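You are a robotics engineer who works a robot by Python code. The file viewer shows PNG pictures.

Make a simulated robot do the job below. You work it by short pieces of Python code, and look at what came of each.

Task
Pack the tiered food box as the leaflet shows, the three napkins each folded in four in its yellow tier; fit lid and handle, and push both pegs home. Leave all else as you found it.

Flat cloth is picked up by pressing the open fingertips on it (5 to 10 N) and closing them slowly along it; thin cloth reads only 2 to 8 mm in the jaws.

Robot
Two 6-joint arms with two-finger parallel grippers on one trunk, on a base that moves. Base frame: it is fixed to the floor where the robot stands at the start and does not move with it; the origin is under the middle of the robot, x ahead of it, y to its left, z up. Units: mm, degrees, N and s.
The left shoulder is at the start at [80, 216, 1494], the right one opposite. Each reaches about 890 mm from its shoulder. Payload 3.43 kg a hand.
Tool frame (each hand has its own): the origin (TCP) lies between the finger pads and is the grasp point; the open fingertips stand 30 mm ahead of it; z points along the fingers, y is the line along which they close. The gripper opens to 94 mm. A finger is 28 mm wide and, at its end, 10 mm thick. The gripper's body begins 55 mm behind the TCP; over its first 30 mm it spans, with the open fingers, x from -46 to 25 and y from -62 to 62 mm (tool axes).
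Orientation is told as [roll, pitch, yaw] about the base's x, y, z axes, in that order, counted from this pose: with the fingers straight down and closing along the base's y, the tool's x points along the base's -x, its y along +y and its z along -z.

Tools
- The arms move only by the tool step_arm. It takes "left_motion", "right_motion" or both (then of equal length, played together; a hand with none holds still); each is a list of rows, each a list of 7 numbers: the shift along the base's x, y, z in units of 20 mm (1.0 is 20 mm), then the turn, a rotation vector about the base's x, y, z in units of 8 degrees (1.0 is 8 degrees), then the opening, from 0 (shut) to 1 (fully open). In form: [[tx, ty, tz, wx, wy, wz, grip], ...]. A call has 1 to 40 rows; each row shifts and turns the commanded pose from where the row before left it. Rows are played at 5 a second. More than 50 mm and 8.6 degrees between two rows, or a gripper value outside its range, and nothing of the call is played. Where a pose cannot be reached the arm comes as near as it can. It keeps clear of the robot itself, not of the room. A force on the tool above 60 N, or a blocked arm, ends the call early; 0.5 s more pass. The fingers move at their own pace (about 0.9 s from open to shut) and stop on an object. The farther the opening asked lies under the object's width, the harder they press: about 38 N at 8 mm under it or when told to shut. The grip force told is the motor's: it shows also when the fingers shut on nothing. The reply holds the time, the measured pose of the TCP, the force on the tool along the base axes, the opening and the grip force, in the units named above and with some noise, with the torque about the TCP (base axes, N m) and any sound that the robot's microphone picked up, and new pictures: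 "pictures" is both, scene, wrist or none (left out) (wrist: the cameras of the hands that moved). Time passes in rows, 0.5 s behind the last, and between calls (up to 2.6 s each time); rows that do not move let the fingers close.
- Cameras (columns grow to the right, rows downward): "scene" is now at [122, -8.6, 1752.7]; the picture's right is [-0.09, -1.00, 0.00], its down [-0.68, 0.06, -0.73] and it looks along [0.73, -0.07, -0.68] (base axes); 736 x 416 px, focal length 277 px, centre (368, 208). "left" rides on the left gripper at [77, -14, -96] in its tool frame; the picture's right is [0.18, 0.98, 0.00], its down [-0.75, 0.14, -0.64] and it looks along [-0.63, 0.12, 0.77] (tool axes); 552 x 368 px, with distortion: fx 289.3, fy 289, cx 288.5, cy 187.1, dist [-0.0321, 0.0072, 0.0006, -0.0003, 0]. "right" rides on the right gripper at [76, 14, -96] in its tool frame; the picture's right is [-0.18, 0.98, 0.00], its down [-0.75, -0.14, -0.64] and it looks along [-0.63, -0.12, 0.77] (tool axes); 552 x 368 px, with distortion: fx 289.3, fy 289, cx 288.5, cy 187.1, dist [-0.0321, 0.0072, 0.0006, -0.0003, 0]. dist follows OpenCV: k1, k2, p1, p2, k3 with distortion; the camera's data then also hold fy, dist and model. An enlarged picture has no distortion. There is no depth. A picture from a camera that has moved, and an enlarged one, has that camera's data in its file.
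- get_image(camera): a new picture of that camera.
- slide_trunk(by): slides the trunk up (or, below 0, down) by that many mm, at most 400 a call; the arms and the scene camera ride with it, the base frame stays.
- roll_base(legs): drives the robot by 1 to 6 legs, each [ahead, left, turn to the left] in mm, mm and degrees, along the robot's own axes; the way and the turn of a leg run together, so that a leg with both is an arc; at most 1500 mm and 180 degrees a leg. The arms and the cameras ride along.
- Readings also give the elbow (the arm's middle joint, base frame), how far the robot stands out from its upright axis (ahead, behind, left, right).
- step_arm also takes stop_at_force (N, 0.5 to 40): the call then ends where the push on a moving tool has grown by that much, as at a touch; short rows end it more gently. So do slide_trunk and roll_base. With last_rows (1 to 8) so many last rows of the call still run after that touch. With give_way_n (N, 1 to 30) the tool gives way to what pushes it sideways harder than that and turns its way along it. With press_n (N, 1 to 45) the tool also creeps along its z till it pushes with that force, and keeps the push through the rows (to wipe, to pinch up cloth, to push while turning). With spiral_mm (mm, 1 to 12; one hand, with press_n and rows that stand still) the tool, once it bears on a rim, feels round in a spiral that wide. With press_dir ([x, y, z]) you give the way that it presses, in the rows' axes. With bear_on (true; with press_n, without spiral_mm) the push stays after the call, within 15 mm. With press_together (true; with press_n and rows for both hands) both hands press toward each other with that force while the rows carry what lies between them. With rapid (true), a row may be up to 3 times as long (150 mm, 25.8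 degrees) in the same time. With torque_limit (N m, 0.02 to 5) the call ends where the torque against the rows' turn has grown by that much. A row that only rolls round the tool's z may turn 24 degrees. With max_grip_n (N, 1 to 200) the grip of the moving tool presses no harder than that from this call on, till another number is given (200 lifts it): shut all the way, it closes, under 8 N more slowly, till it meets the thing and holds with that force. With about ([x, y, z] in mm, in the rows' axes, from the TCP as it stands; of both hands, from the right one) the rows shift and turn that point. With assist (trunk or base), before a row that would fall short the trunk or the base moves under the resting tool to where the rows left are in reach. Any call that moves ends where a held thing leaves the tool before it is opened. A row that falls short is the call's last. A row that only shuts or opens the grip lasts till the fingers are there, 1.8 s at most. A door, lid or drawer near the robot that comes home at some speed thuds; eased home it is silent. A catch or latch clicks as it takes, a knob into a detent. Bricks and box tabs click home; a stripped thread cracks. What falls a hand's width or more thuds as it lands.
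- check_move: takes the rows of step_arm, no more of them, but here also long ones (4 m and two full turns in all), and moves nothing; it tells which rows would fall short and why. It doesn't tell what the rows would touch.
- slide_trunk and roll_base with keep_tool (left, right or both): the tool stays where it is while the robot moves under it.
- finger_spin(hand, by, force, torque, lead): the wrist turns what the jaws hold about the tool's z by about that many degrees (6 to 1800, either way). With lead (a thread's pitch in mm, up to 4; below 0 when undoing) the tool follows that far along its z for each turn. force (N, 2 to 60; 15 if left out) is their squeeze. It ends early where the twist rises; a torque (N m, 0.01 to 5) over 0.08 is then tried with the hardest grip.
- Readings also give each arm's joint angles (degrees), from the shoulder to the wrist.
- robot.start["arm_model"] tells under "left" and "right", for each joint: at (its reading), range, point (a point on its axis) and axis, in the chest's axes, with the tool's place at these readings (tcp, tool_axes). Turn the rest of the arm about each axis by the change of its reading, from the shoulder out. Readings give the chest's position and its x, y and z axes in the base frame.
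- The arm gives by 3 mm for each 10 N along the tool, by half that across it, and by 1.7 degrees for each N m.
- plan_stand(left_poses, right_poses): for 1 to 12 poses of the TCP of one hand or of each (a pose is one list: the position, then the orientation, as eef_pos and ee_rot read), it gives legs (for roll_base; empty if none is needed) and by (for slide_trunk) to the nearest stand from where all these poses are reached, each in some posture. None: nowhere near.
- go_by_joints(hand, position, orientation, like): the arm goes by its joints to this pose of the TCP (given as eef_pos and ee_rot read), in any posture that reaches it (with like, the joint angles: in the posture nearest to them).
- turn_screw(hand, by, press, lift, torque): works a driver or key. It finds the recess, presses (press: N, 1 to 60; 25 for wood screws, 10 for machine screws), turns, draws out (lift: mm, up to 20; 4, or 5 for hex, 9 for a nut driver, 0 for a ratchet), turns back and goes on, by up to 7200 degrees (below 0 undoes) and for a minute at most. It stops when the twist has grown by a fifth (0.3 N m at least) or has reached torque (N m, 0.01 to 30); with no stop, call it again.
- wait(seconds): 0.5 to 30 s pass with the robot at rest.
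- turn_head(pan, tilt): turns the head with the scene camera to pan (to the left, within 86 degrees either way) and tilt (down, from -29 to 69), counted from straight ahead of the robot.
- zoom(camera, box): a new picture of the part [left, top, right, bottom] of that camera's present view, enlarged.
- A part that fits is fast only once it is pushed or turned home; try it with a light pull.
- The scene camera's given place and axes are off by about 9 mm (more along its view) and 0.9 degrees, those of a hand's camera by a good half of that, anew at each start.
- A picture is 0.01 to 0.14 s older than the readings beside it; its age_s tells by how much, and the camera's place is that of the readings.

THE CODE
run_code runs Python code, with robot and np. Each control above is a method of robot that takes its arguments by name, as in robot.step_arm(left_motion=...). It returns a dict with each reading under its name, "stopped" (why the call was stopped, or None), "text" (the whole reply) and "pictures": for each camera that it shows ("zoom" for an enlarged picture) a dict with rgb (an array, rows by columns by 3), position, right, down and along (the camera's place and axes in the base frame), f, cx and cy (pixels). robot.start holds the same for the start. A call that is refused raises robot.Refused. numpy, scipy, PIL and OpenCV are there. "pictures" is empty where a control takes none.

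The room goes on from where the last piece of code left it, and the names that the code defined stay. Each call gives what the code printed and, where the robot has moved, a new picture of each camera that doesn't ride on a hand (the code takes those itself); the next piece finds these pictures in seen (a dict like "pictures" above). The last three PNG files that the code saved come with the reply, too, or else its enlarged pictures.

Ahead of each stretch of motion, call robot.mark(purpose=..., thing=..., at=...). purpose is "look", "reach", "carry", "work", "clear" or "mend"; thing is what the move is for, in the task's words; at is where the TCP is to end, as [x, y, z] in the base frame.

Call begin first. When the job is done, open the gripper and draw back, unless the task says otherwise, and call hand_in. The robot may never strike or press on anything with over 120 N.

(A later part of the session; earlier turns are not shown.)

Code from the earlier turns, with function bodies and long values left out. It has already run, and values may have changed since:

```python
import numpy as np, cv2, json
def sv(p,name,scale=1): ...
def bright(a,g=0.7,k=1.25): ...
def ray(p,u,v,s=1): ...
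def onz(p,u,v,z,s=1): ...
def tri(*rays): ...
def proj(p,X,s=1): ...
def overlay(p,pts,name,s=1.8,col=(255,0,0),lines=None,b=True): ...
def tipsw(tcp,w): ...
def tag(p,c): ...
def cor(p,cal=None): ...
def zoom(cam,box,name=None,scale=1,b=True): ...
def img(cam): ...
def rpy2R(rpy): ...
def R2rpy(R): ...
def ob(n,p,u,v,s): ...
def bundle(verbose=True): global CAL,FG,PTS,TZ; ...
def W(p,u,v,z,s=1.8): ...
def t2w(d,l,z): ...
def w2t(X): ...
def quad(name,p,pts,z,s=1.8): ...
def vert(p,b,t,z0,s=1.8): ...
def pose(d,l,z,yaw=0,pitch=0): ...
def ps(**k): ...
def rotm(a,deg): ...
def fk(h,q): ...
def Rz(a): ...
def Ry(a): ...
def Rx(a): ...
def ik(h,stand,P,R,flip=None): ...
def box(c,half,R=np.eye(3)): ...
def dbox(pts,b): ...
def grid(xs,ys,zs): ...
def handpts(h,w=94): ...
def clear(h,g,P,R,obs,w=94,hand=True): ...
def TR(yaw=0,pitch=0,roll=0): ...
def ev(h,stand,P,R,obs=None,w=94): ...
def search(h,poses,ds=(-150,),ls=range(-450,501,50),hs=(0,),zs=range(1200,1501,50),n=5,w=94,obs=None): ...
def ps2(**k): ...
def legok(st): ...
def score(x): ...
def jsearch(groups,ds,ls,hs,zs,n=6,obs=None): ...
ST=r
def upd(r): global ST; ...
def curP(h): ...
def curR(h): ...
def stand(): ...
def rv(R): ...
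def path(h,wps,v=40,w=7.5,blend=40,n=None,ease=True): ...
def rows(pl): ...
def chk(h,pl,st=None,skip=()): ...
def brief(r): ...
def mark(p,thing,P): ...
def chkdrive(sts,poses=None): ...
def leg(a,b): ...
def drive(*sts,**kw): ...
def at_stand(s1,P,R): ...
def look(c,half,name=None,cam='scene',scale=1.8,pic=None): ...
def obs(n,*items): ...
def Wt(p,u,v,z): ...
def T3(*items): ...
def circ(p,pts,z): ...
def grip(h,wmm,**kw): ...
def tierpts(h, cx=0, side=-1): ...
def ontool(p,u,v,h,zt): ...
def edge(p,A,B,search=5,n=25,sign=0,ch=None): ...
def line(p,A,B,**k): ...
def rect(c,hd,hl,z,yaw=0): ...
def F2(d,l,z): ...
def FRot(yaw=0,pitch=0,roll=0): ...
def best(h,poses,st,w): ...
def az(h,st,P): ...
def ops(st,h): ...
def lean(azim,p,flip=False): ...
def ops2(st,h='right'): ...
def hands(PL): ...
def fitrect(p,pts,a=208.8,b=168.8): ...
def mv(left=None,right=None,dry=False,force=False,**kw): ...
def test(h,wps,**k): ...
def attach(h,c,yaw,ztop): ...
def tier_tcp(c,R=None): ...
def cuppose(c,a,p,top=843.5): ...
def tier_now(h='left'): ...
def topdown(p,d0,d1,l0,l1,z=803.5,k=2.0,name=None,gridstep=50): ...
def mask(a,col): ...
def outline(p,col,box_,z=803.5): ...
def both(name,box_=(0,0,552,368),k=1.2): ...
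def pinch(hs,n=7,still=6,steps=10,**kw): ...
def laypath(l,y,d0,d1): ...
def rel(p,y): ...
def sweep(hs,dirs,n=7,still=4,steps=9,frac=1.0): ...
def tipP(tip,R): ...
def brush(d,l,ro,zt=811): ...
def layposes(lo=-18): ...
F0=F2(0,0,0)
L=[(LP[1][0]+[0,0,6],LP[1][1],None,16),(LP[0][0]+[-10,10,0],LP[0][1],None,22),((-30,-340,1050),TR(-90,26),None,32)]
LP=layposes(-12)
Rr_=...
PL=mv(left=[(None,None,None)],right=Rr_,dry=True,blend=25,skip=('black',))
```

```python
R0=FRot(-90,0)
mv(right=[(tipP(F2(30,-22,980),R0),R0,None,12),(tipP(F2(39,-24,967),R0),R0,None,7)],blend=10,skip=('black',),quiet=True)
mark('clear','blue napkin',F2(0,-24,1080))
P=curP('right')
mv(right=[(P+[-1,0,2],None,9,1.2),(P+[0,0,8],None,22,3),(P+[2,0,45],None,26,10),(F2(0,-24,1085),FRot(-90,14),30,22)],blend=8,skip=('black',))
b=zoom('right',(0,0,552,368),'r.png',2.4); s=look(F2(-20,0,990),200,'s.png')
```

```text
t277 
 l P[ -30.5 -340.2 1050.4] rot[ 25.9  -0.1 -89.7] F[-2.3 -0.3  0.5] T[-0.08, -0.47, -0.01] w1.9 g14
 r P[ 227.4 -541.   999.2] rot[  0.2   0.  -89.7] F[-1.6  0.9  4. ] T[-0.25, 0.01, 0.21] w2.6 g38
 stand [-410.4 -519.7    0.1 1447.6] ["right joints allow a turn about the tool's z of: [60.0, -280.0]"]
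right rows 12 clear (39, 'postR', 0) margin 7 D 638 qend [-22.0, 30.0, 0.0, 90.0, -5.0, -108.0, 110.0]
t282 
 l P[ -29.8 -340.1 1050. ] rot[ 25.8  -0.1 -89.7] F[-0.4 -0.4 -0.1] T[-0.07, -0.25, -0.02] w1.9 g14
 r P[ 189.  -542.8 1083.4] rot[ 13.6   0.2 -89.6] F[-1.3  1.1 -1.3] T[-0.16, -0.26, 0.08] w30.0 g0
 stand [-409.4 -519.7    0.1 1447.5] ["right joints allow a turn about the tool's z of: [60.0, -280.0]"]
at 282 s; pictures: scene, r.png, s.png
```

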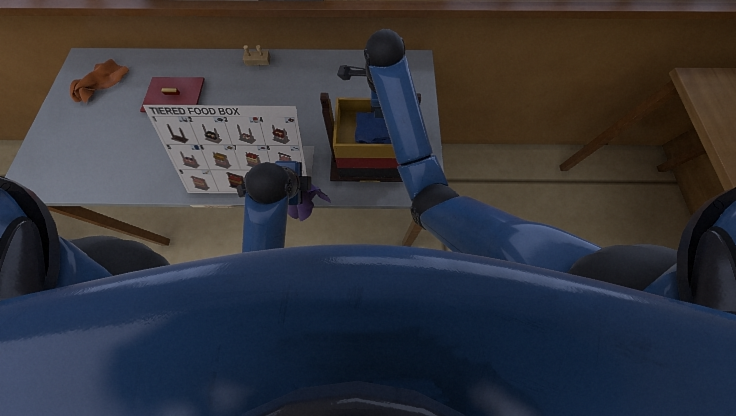

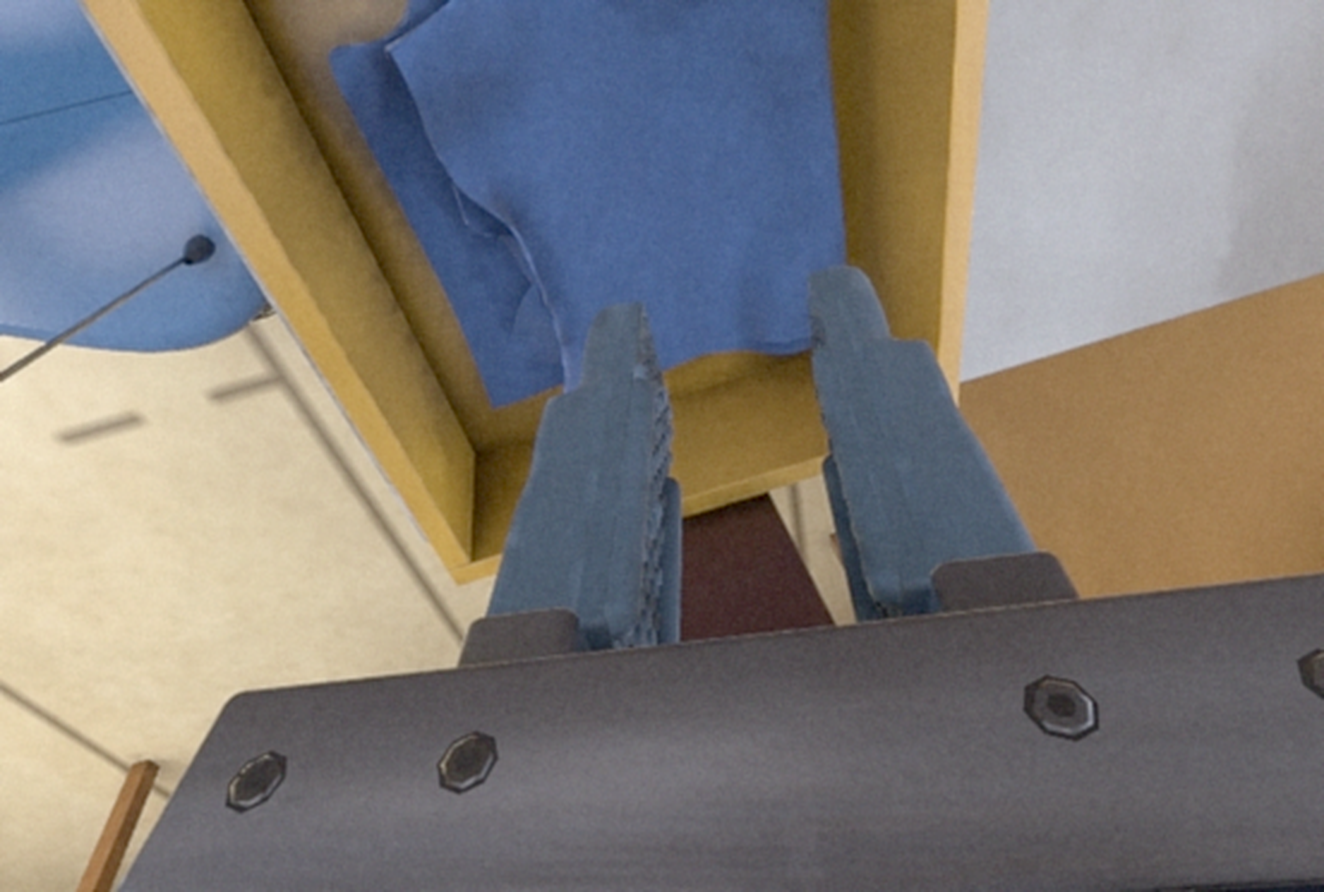

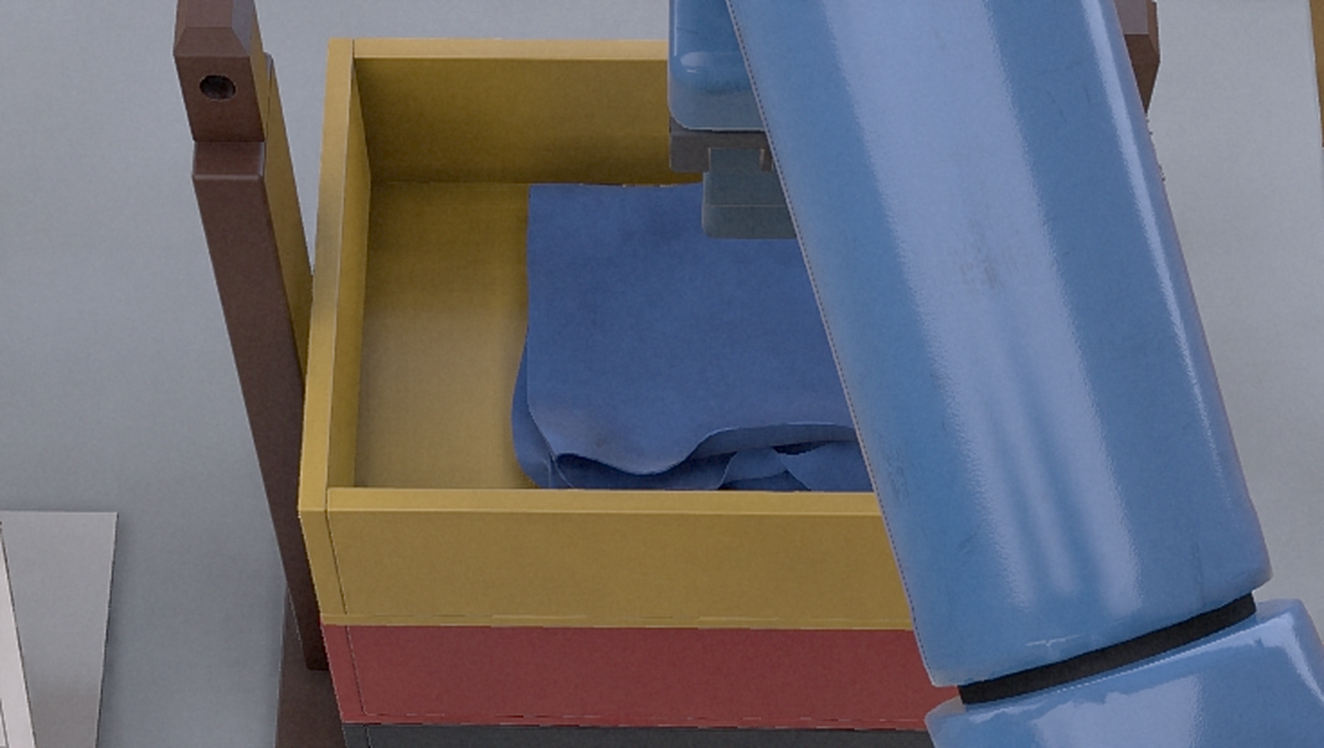

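```python
b0=zoom('right',(100,0,400,200),'r.png',2.4)
mv(right=[(F2(-110,-50,1085),FRot(-90,26),34,28),((-20,-690,1040),TR(-90,26),34,34)],blend=30)
s=look(F2(-10,-20,980),130,'s.png')
```

```text
right rows 11 clear (41, 'tenR', 2) margin 7 D 533 qend [-11.0, -16.0, 0.0, 138.0, -5.0, -96.0, 100.0]
t284 
 l P[ -30.1 -340.2 1050.1] rot[ 25.8  -0.1 -89.7] F[ 0.5 -0.8 -1.2] T[-0.04, -0.19, 0.02] w1.9 g14
 r P[ -20.5 -689.9 1040.5] rot[ 26.   -0.2 -90.4] F[ 0.2  0.1 -1. ] T[-0.01, 0.04, 0.14] w32.9 g0
 stand [-409.8 -519.8    0.1 1447.5] ["right joints allow a turn about the tool's z of: [70.0, -270.0]"]
at 284 s; pictures: scene, r.png, s.png
```

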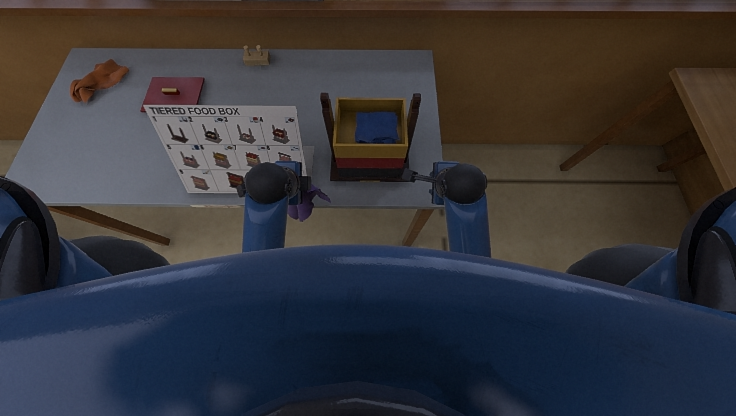

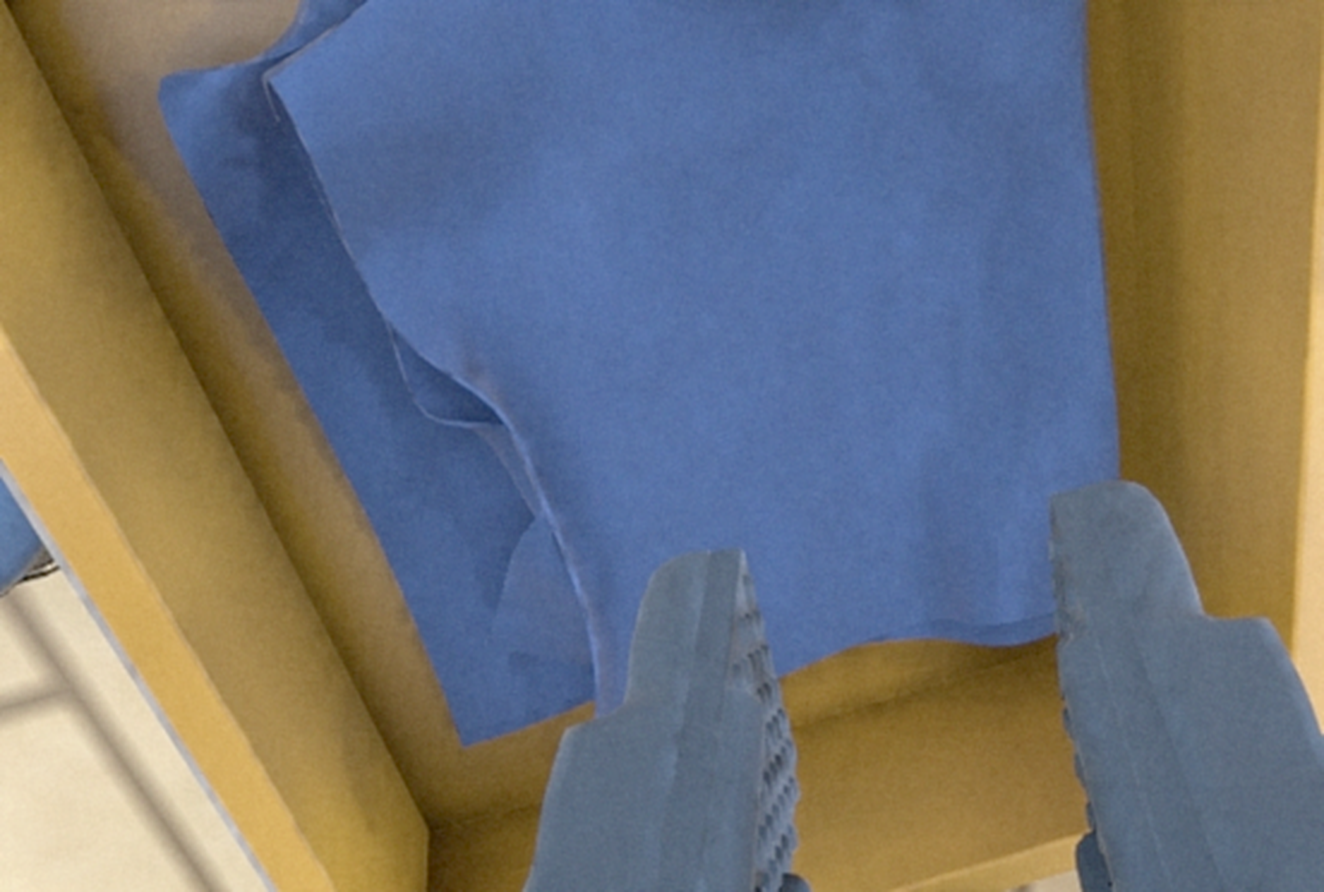

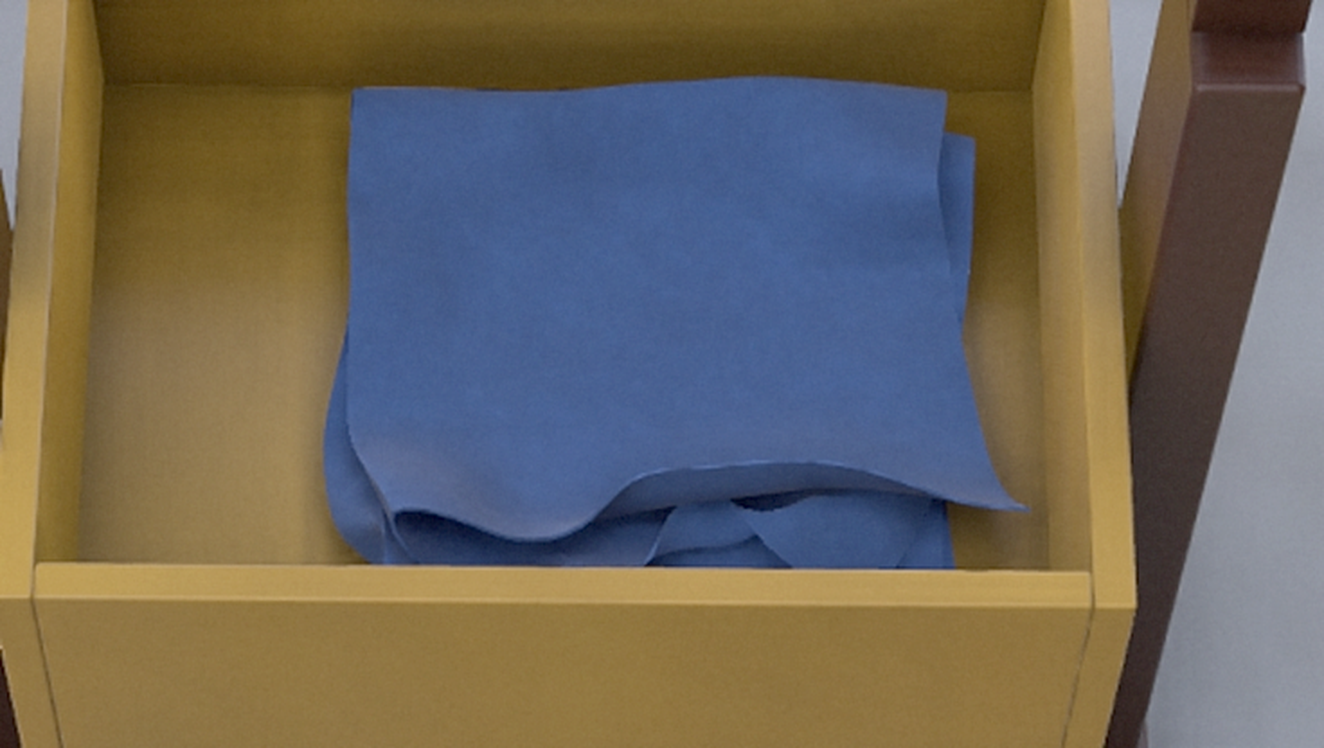

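```python
s3=look(F2(-45,-50,975),60,'s.png')
for z in (960,970,980,990): print(z,Wt(s,1028,510,z)-F0, Wt(b0,465,745,z)-F0,Wt(b0,596,712,z)-F0, Wt(b0,493,640,z)-F0,Wt(b0,535,515,z)-F0)
X,e=T3((s,397,512),(b0,266,78)); print(X-F0,e)
X,e=T3((s,665,512),(b0,425,415)); print(X-F0,e)
X,e=T3((s,740,505),(b0,535,515)); print(X-F0,e)
_=topdown(b0,100,280,-630,-440,z=965,k=4,name='t.png',gridstep=25)
```

```text
960 [-26.3 -93.5 960. ] [-62.5 -78.  960. ] [-37.  -78.9 960. ] [-50.  -58.5 960. ] [-35.3 -38.  960. ]
970 [-33.1 -92.2 970. ] [-60.4 -72.1 970. ] [-36. -73. 970.] [-48.5 -53.5 970. ] [-34.4 -33.9 970. ]
980 [-39.9 -91.  980. ] [-58.2 -66.1 980. ] [-35.1 -67.  980. ] [-46.9 -48.5 980. ] [-33.5 -29.9 980. ]
990 [-46.7 -89.7 990. ] [-56.  -60.2 990. ] [-34.1 -61.  990. ] [-45.3 -43.5 990. ] [-32.6 -25.9 990. ]
[-45.6  32.1 984.6] [1.2, 1.2]
[-42.5 -16.3 978.2] [4.8, 4.8]
[-33.9 -34.7 970.6] [1.1, 1.1]
at 284 s; pictures: s.png, t.png
```

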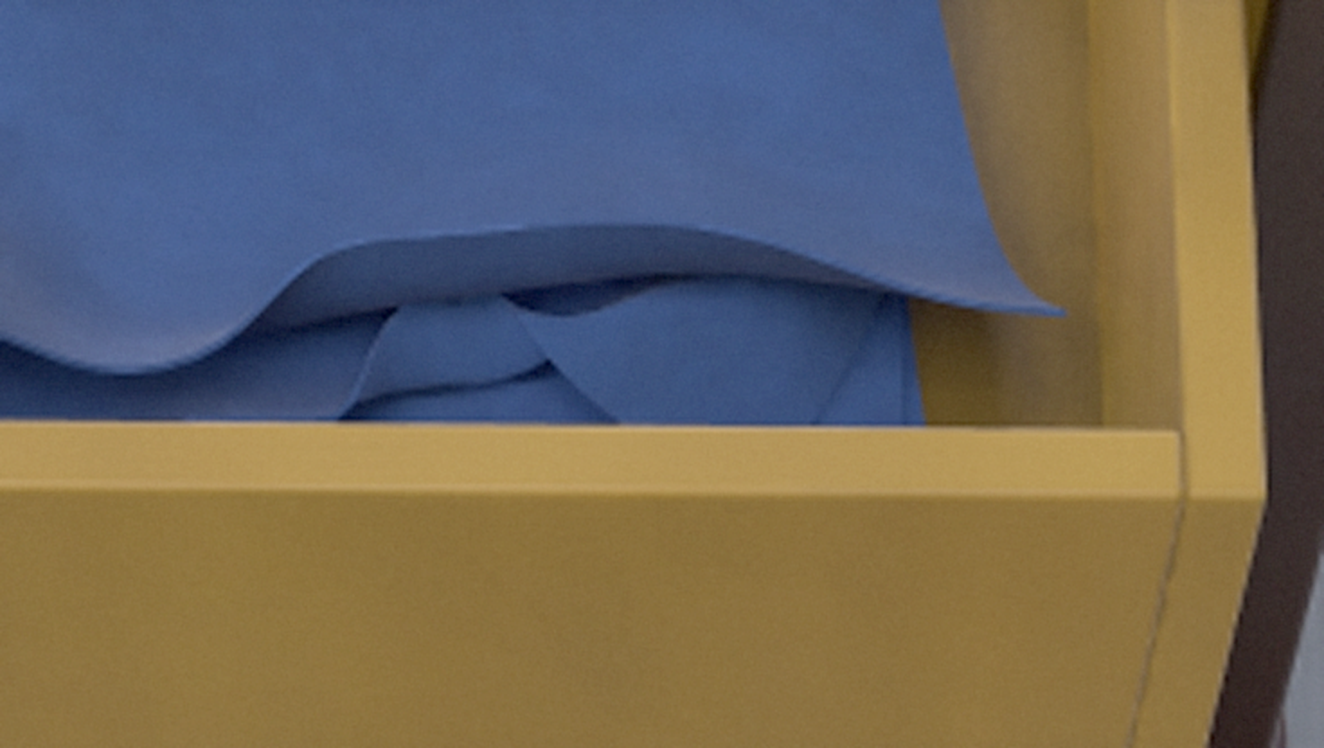

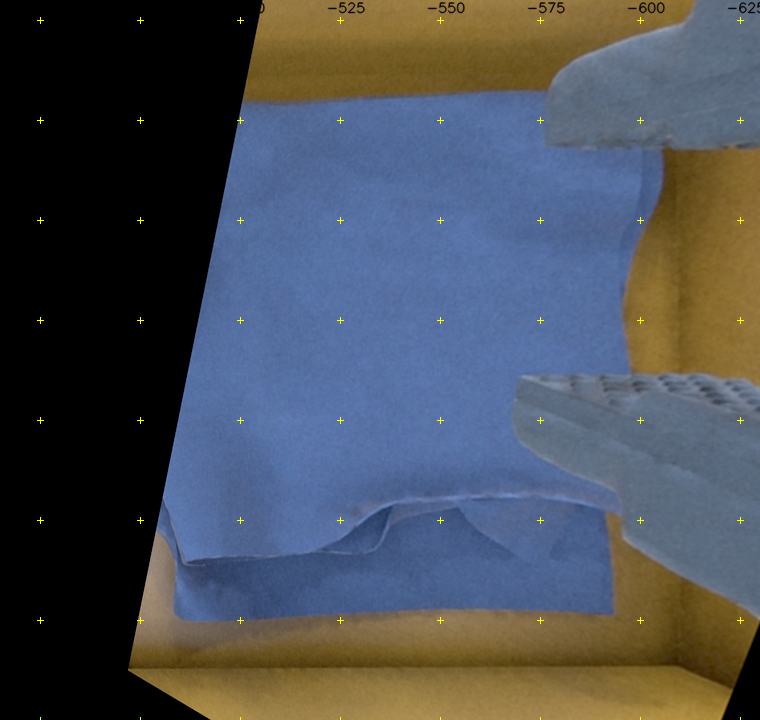

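```python
mark('mend','purple napkin back to the table',(170,660,842))
S2=(-345,437,0); chkdrive([S2])
drive(S2)
a=zoom('left',(0,0,552,368),'l.png',2.4); s=look((40,600,930),200,'s.png')
```

```text
left drive clear (138, 'black', 0, np.float64(0.0)) ends [  35.1  615.8 1050.1] [ 25.8  -0.1 -89.8]
right drive clear (85, 'black', 0, np.float64(0.29)) ends [  43.9  266.  1040.5] [ 26.   -0.2 -90.5]
t290 
 l P[  32.8  636.2 1050.6] rot[ 25.8  -0.1 -89.4] F[-0.7  0.5 -1. ] T[-0.3, -0.26, -0.19] w1.9 g14
 r P[  44.7  287.1 1040. ] rot[ 26.   -0.3 -90.1] F[-0.3 -0.9 -0.7] T[0.07, -0.08, 0.08] w32.9 g0
 stand [-346.2  454.7    0.5 1447.5]
at 293 s; pictures: scene, l.png, s.png
```

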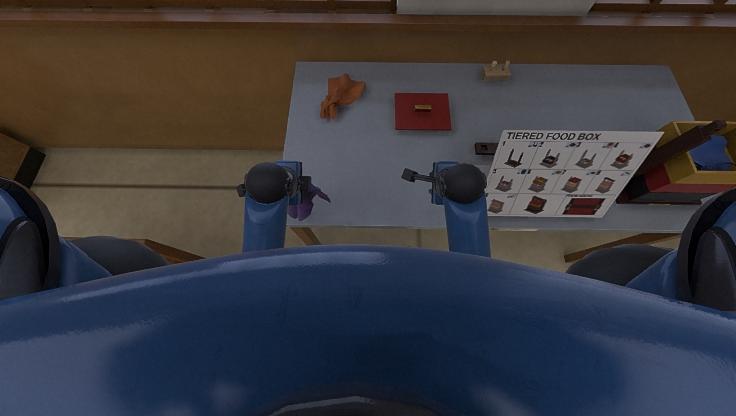

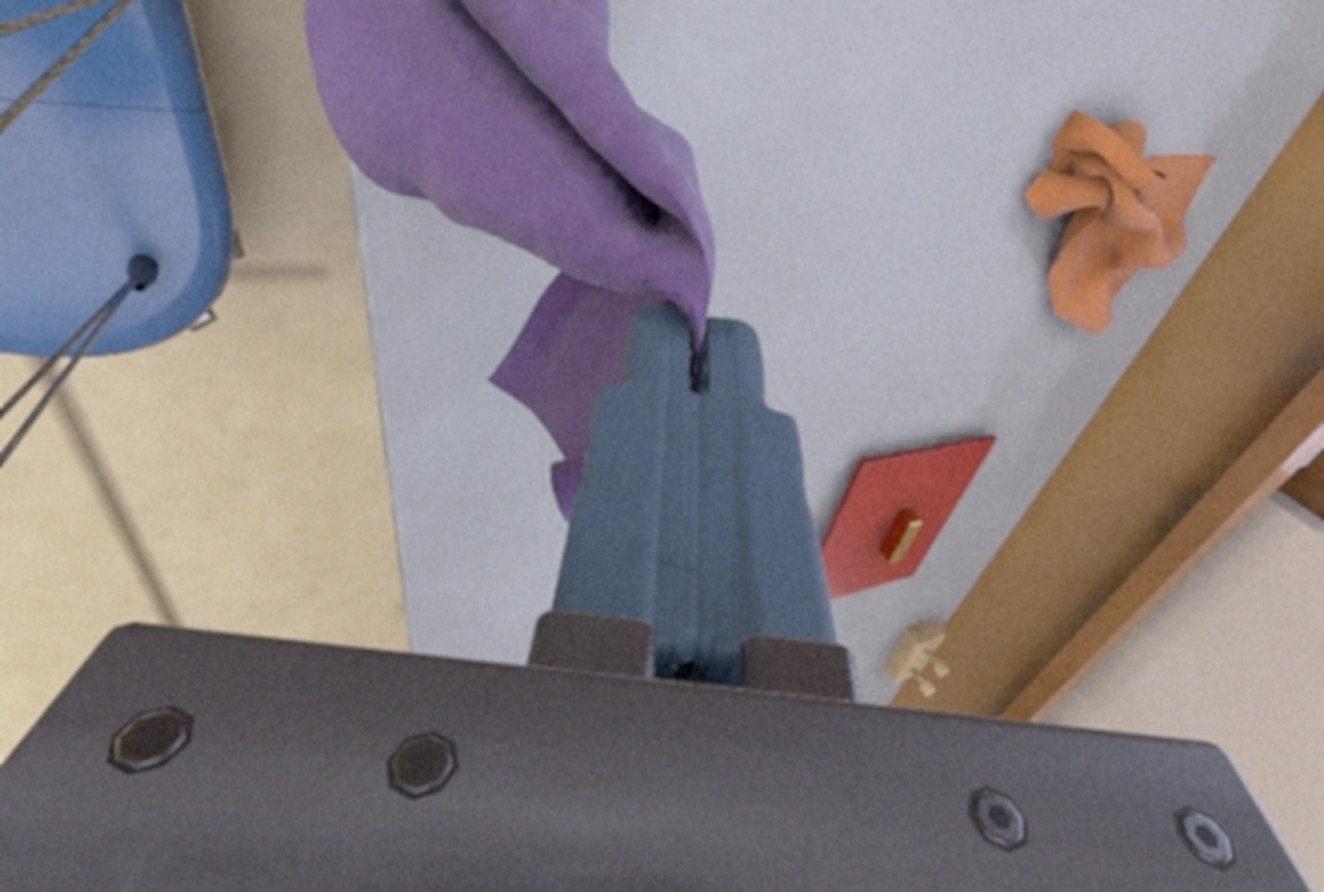

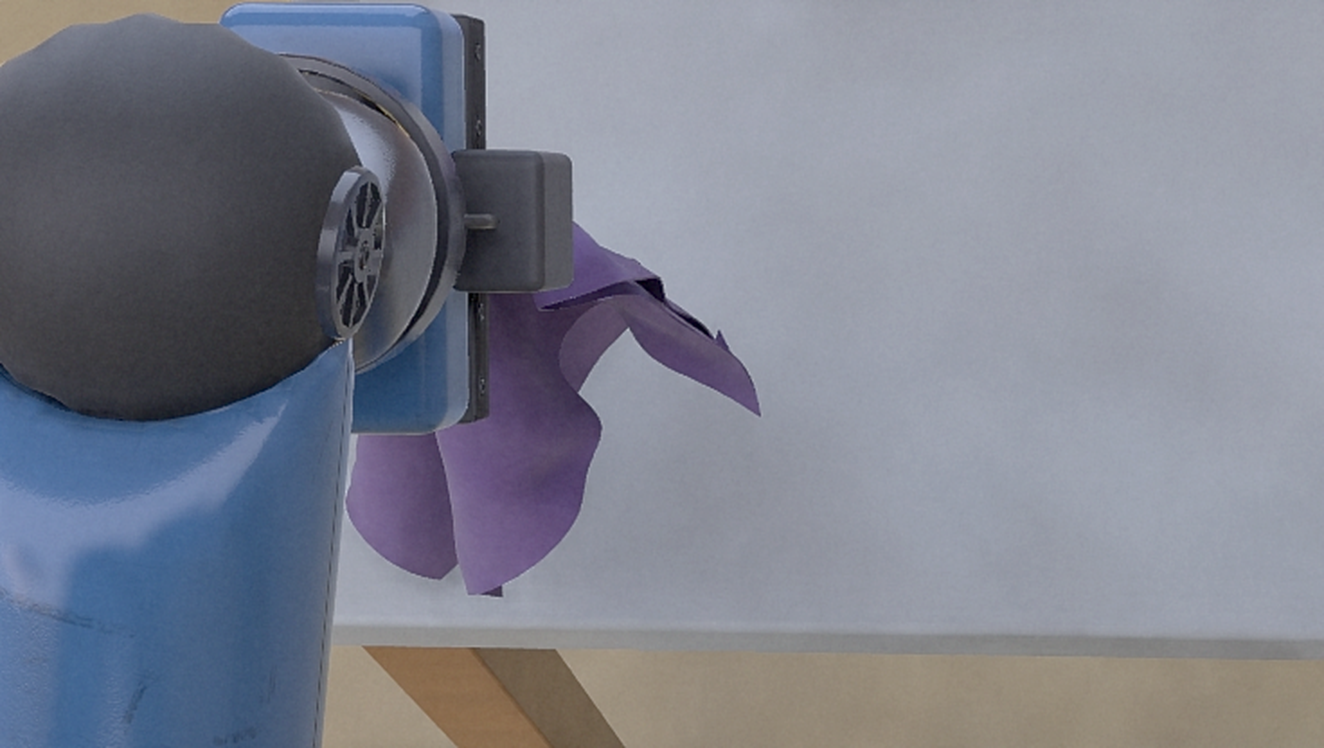

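```python
L=[((160,480,1045),TR(-20,16),None,32),((185,505,985),TR(0,6),None,24),((190,600,890),TR(0,0,-10),None,20),((190,680,846),TR(0,0,-20),None,14)]
PL=mv(left=L,right=[(None,None,None)],dry=True,blend=35,w=8,skip=('table',)); print(hands(PL))
mv(left=L,blend=35,w=8,skip=('table',),quiet=True)
a=zoom('left',(0,0,552,368),'l.png',2.4); s=look((190,570,810),220,'s.png')
```

```text
left rows 26 clear (319, 'leaf', 10) margin 6 D 619 qend [9.0, 19.0, 0.0, 63.0, 20.0, -86.0, -12.0]
right rows 26 clear (188, 'leaf', 0) margin 9 D 317 qend [-12.0, -16.0, 0.0, 138.0, -6.0, -96.0, 101.0]
every row is in reach
(85, 9)
t299 
 l P[190.  679.6 846.2] rot[-19.8   0.1  -0.1] F[ 1.3  0.2 -1. ] T[-0.07, 0.17, -0.16] w2.2 g15
 r P[  45.1  286.9 1039.7] rot[ 26.   -0.3 -90.1] F[-0.4 -0.8 -0.3] T[-0.01, -0.12, 0.14] w32.9 g0
 stand [-345.6  454.6    0.5 1447.5] ["left joints allow a turn about the tool's z of: [160.0, -180.0]"]
at 299 s; pictures: scene, l.png, s.png
```

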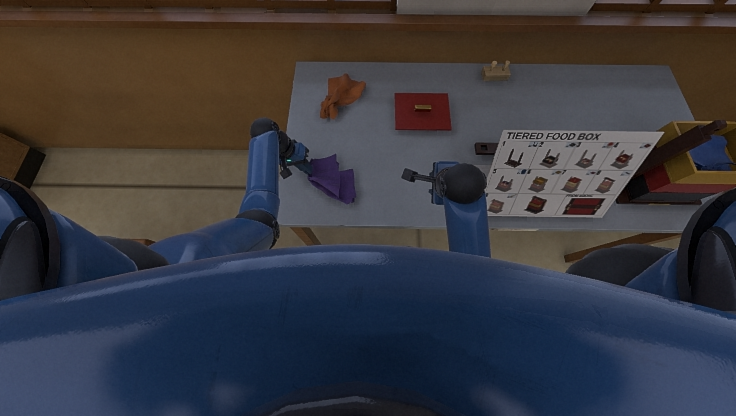

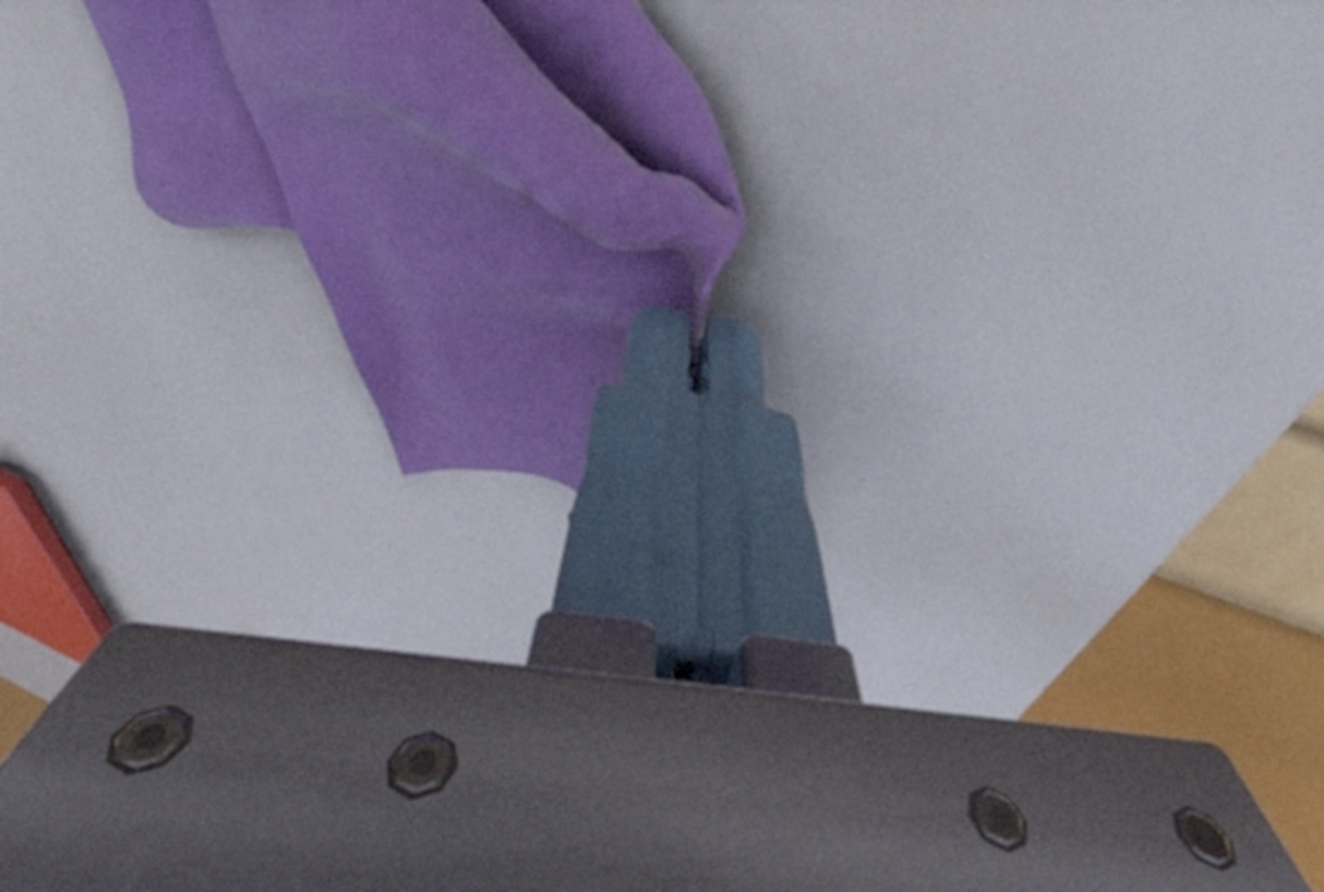

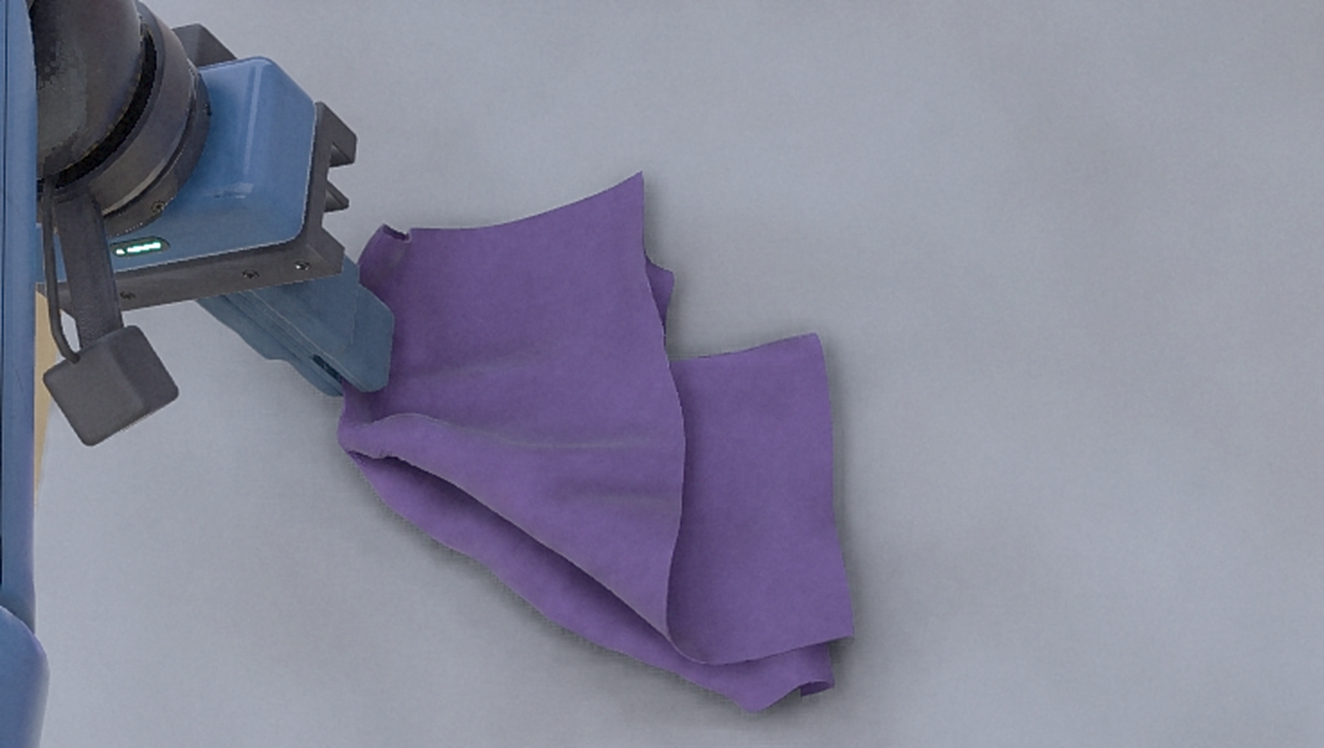

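```python
k2=look((80,500,810),70,'s1.png'); k1=look((255,580,810),70,'s2.png')
X,e=T3((s,642,172),(a,403,473)); print(X,e)
for uv in [(852,637),(832,685),(820,335),(670,640),(672,275),(340,435),(390,226)]: print(uv,Wt(s,*uv,808),Wt(s,*uv,820))
b=zoom('right',(0,0,552,368),'r.png',2.4)
```

```text
[270.4 582.5 805.1] [0.1, 0.1]
(852, 637) [ 98.1 503.6 808. ] [ 93.1 502.9 820. ]
(832, 685) [ 81.4 509.3 808. ] [ 76.6 508.6 820. ]
(820, 335) [207.2 518.5 808. ] [200.8 517.6 820. ]
(670, 640) [ 95.7 562.1 808. ] [ 90.8 560.6 820. ]
(672, 275) [228.9 569.4 808. ] [222.1 567.8 820. ]
(340, 435) [166.5 675.6 808. ] [160.5 672.5 820. ]
(390, 226) [245.6 666.4 808. ] [238.6 663.5 820. ]
at 299 s; pictures: s1.png, s2.png, r.png
```

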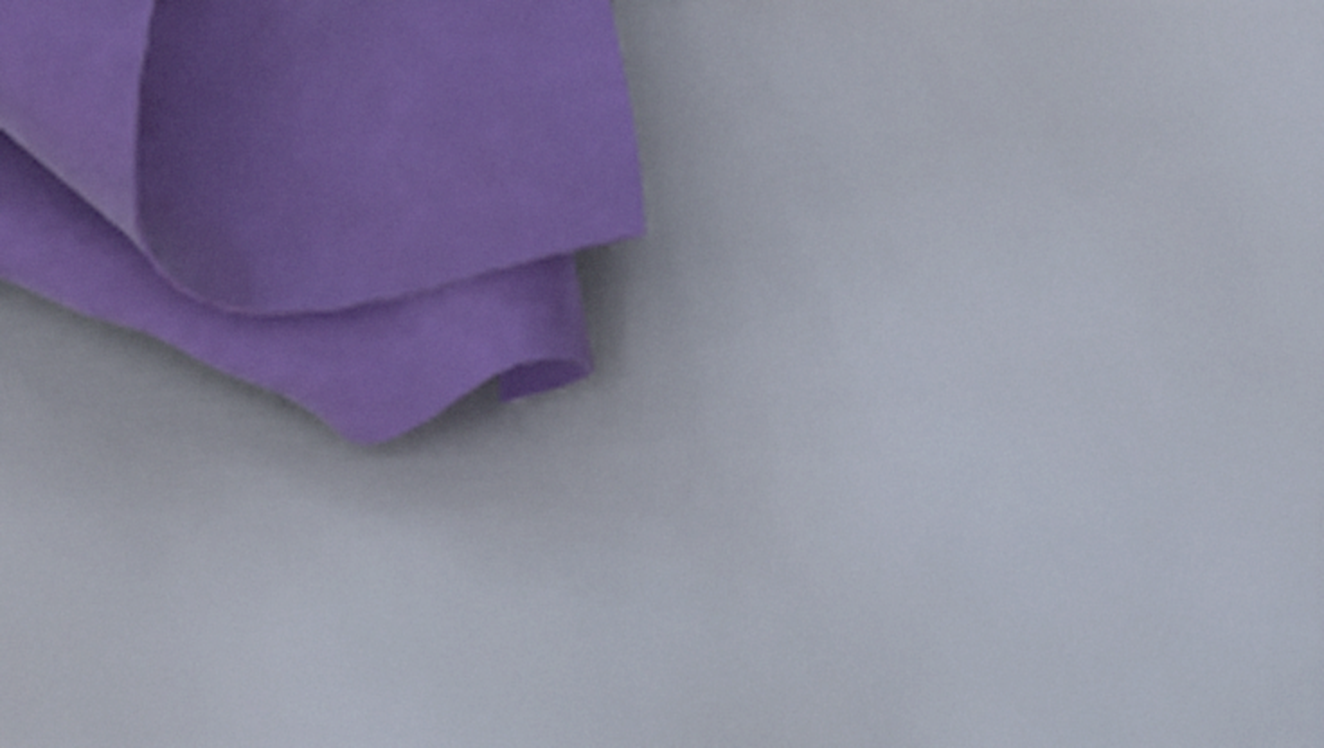

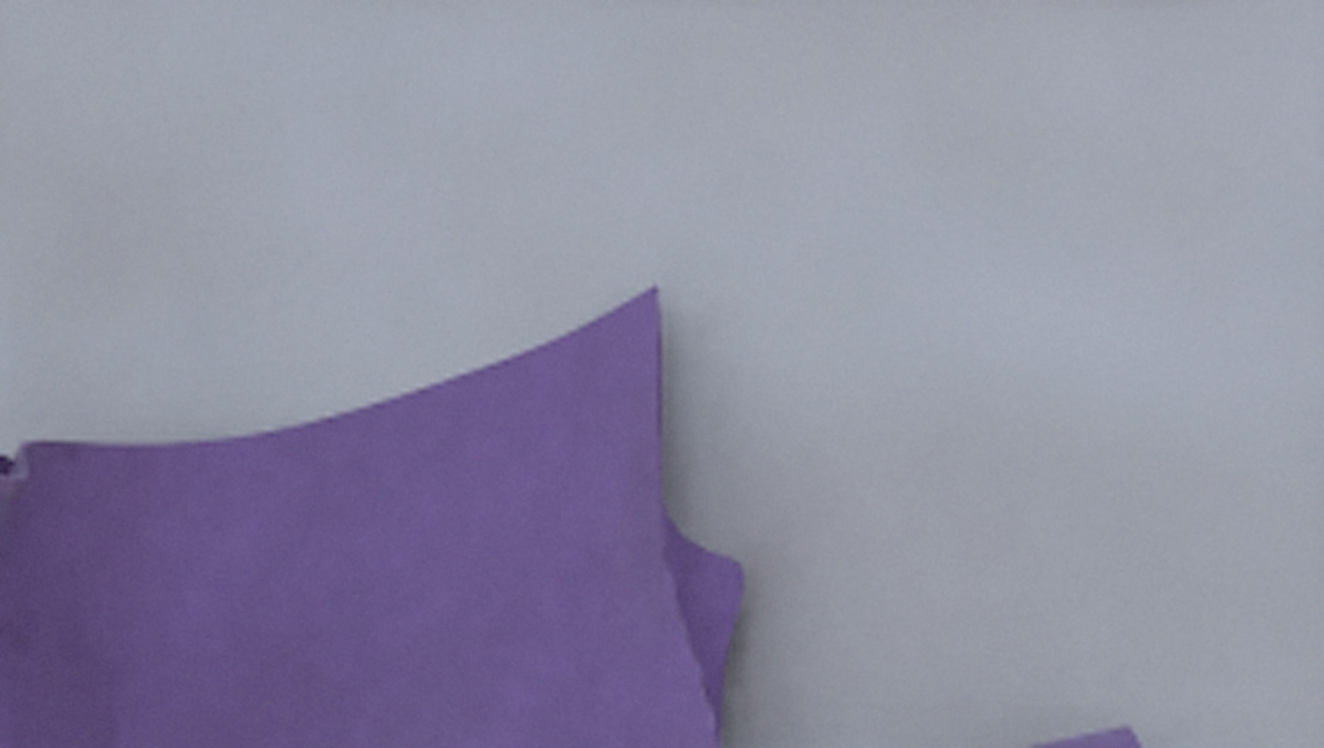

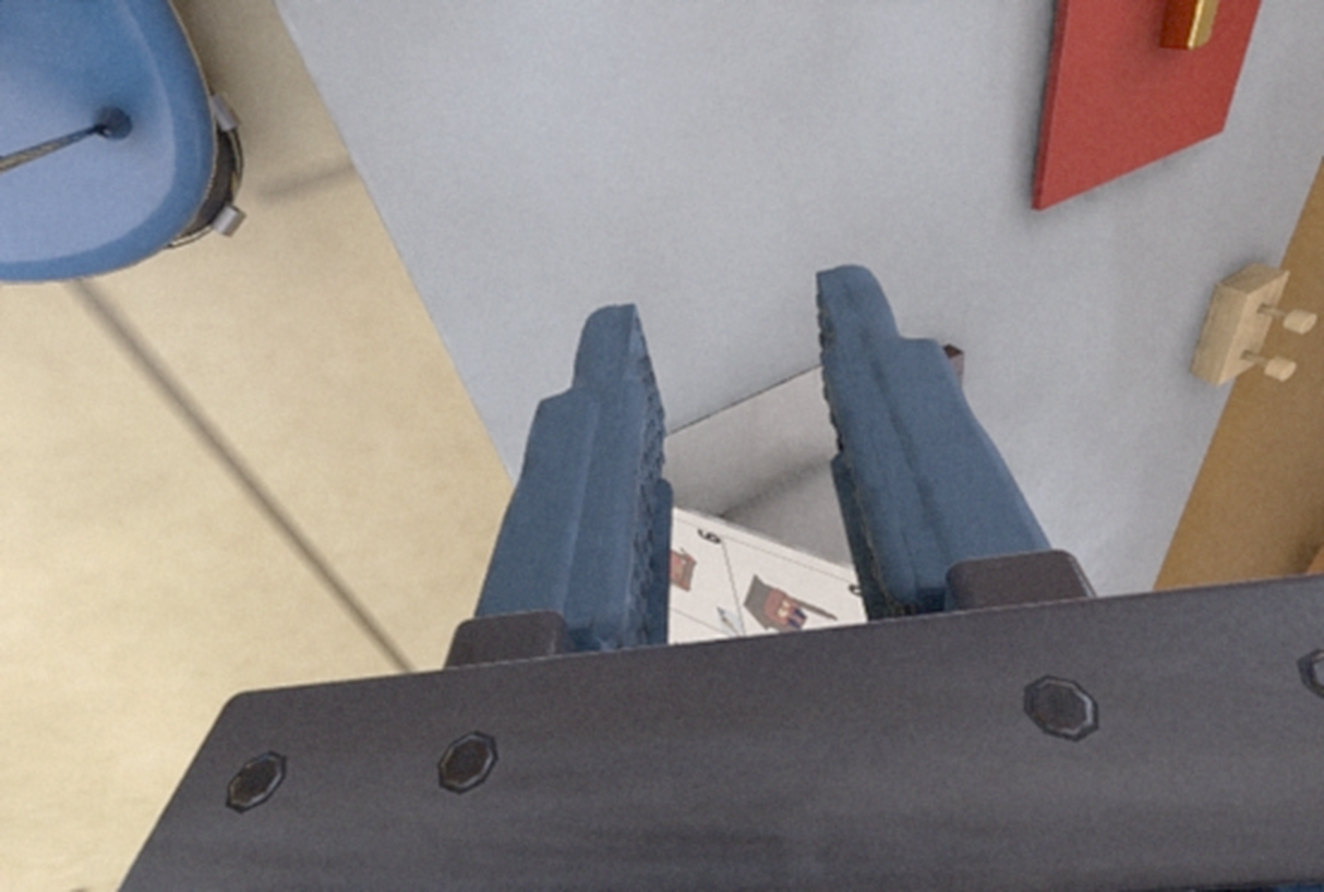

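```python
mark('mend','purple napkin, near corner',(104,510,845))
Rr_=[((85,470,930),TR(-50,6),34,40),((100,506,868),TR(-45),34,16)]
PL=mv(left=[(None,None,None)],right=Rr_,dry=True,skip=('table',)); print(hands(PL))
mv(right=Rr_,skip=('table',),quiet=True)
b=zoom('right',(0,0,552,368),'r.png',2.4)
```

```text
left rows 12 clear (544, 'leaf', 0) margin 29 D 619 qend [9.0, 19.0, 0.0, 63.0, 20.0, -86.0, -12.0]
right rows 12 clear (187, 'leaf', 0) margin 9 D 586 qend [-36.0, 16.0, 0.0, 75.0, 0.0, -90.0, 81.0]
every row is in reach
(94, 12)
t302 
 l P[190.  679.4 846. ] rot[-20.2   0.1  -0.1] F[ 0.9  1.2 -0.8] T[-0.2, 0.13, -0.17] w2.2 g14
 r P[100.1 506.1 867.7] rot[  0.1  -0.1 -45. ] F[ 0.8 -0.6  2.8] T[-0.07, -0.03, 0.0] w32.9 g0
 stand [-345.5  454.4    0.5 1447.5] ["right joints allow a turn about the tool's z of: [90.0, -250.0]"]
at 302 s; pictures: scene, r.png
```

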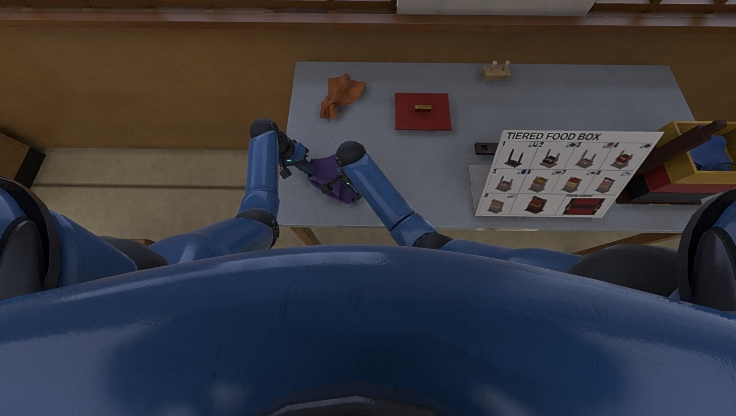

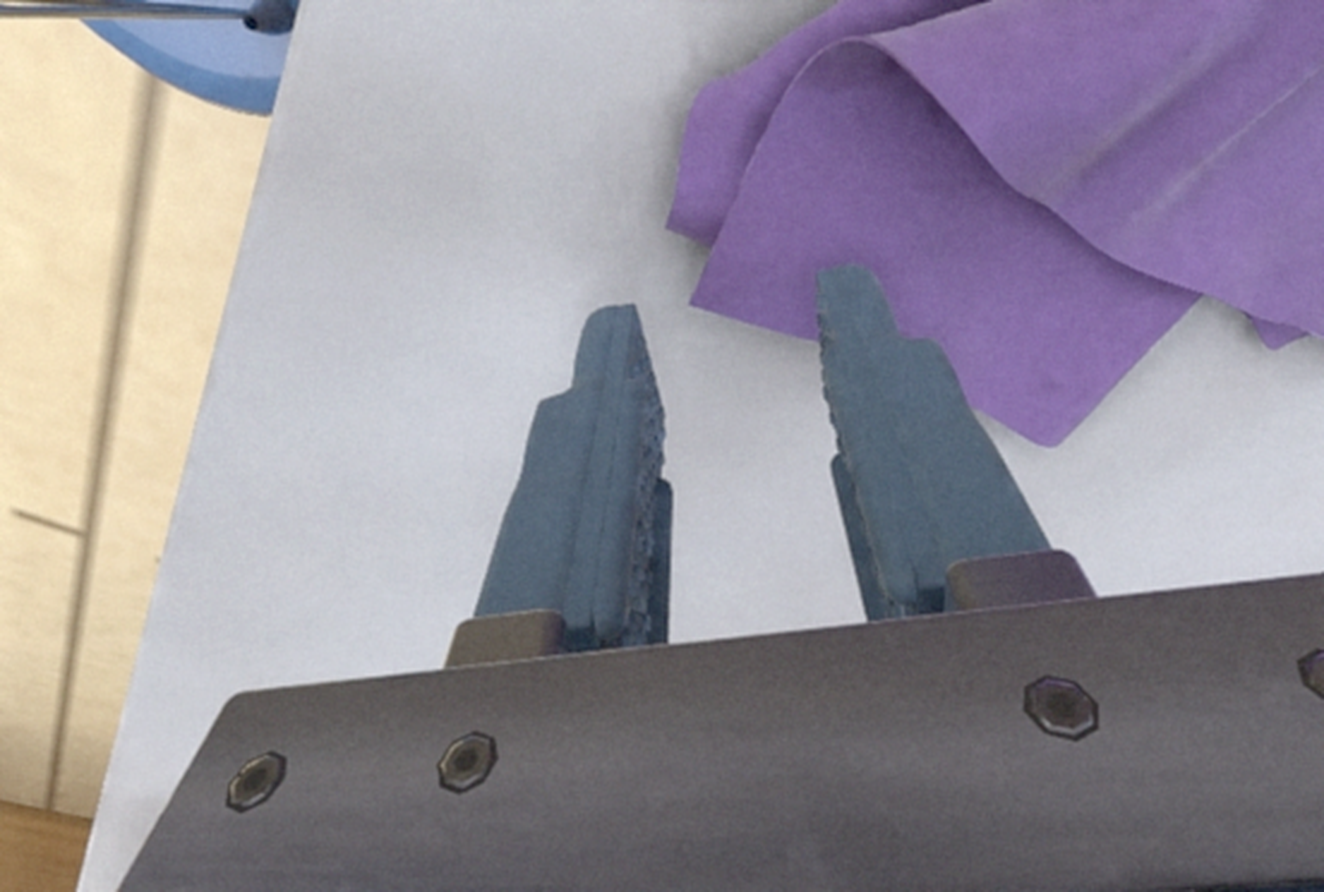

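```python
print(T3((k2,645,235),(b,691,304)), T3((k2,592,372),(b,667,227)), T3((k2,370,443),(b,700,90)), T3((s,820,335),(b,1050,446)))
for z in (810,815,820): print(Wt(b,712,247,z),Wt(k2,575,256,z))
```

```text
(array([ 92.4, 502.3, 821.1]), [0.6, 0.6]) (array([ 81.2, 508.7, 806.3]), [0.4, 0.4]) (array([ 72. , 535. , 804.4]), [1.0, 1.0]) (array([207.3, 518.1, 807. ]), [0.6, 0.6])
[ 91.  512.1 810. ] [ 94.7 510.9 810. ]
[ 89.7 513.7 815. ] [ 92.7 510.6 815. ]
[ 88.4 515.4 820. ] [ 90.6 510.2 820. ]
at 302 s; pictures: none, as the robot has not moved
```

```python
K2=np.array([92.4,502.3,821]); u=np.array([.707,.707,0]); side=np.array([.707,-.707,0])
R=Rz(-45)@TR(0,0,40); T=K2+22*u+1.5*side+[0,0,0.5]
Rr_=[(tipP(T-22*u+[0,0,12],R),R,26,8),(tipP(T-14*u,R),R,26,6),(tipP(T,R),R,26,5)]
mv(right=Rr_,blend=6,w=7,skip=('table',))
b=zoom('right',(100,0,500,267),'r.png',2.4)
```

```text
right rows 12 clear (271, 'leaf', 7) margin 25 D 586 qend [-32.0, -5.0, 0.0, 87.0, 12.0, -43.0, 72.0]
t304 
 l P[190.  679.4 846.1] rot[-20.2   0.   -0.1] F[ 1.   0.9 -0.7] T[-0.16, 0.16, -0.17] w2.2 g14
 r P[ 94.5 503.5 844.4] rot[ 39.8  -0.1 -44.8] F[-2.5 -0.1 -1.9] T[-0.23, -0.34, -0.09] w27.0 g0
 stand [-345.6  454.4    0.5 1447.5] ["right joints allow a turn about the tool's z of: [100.0, -240.0]"]
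at 304 s; pictures: scene, r.png
```

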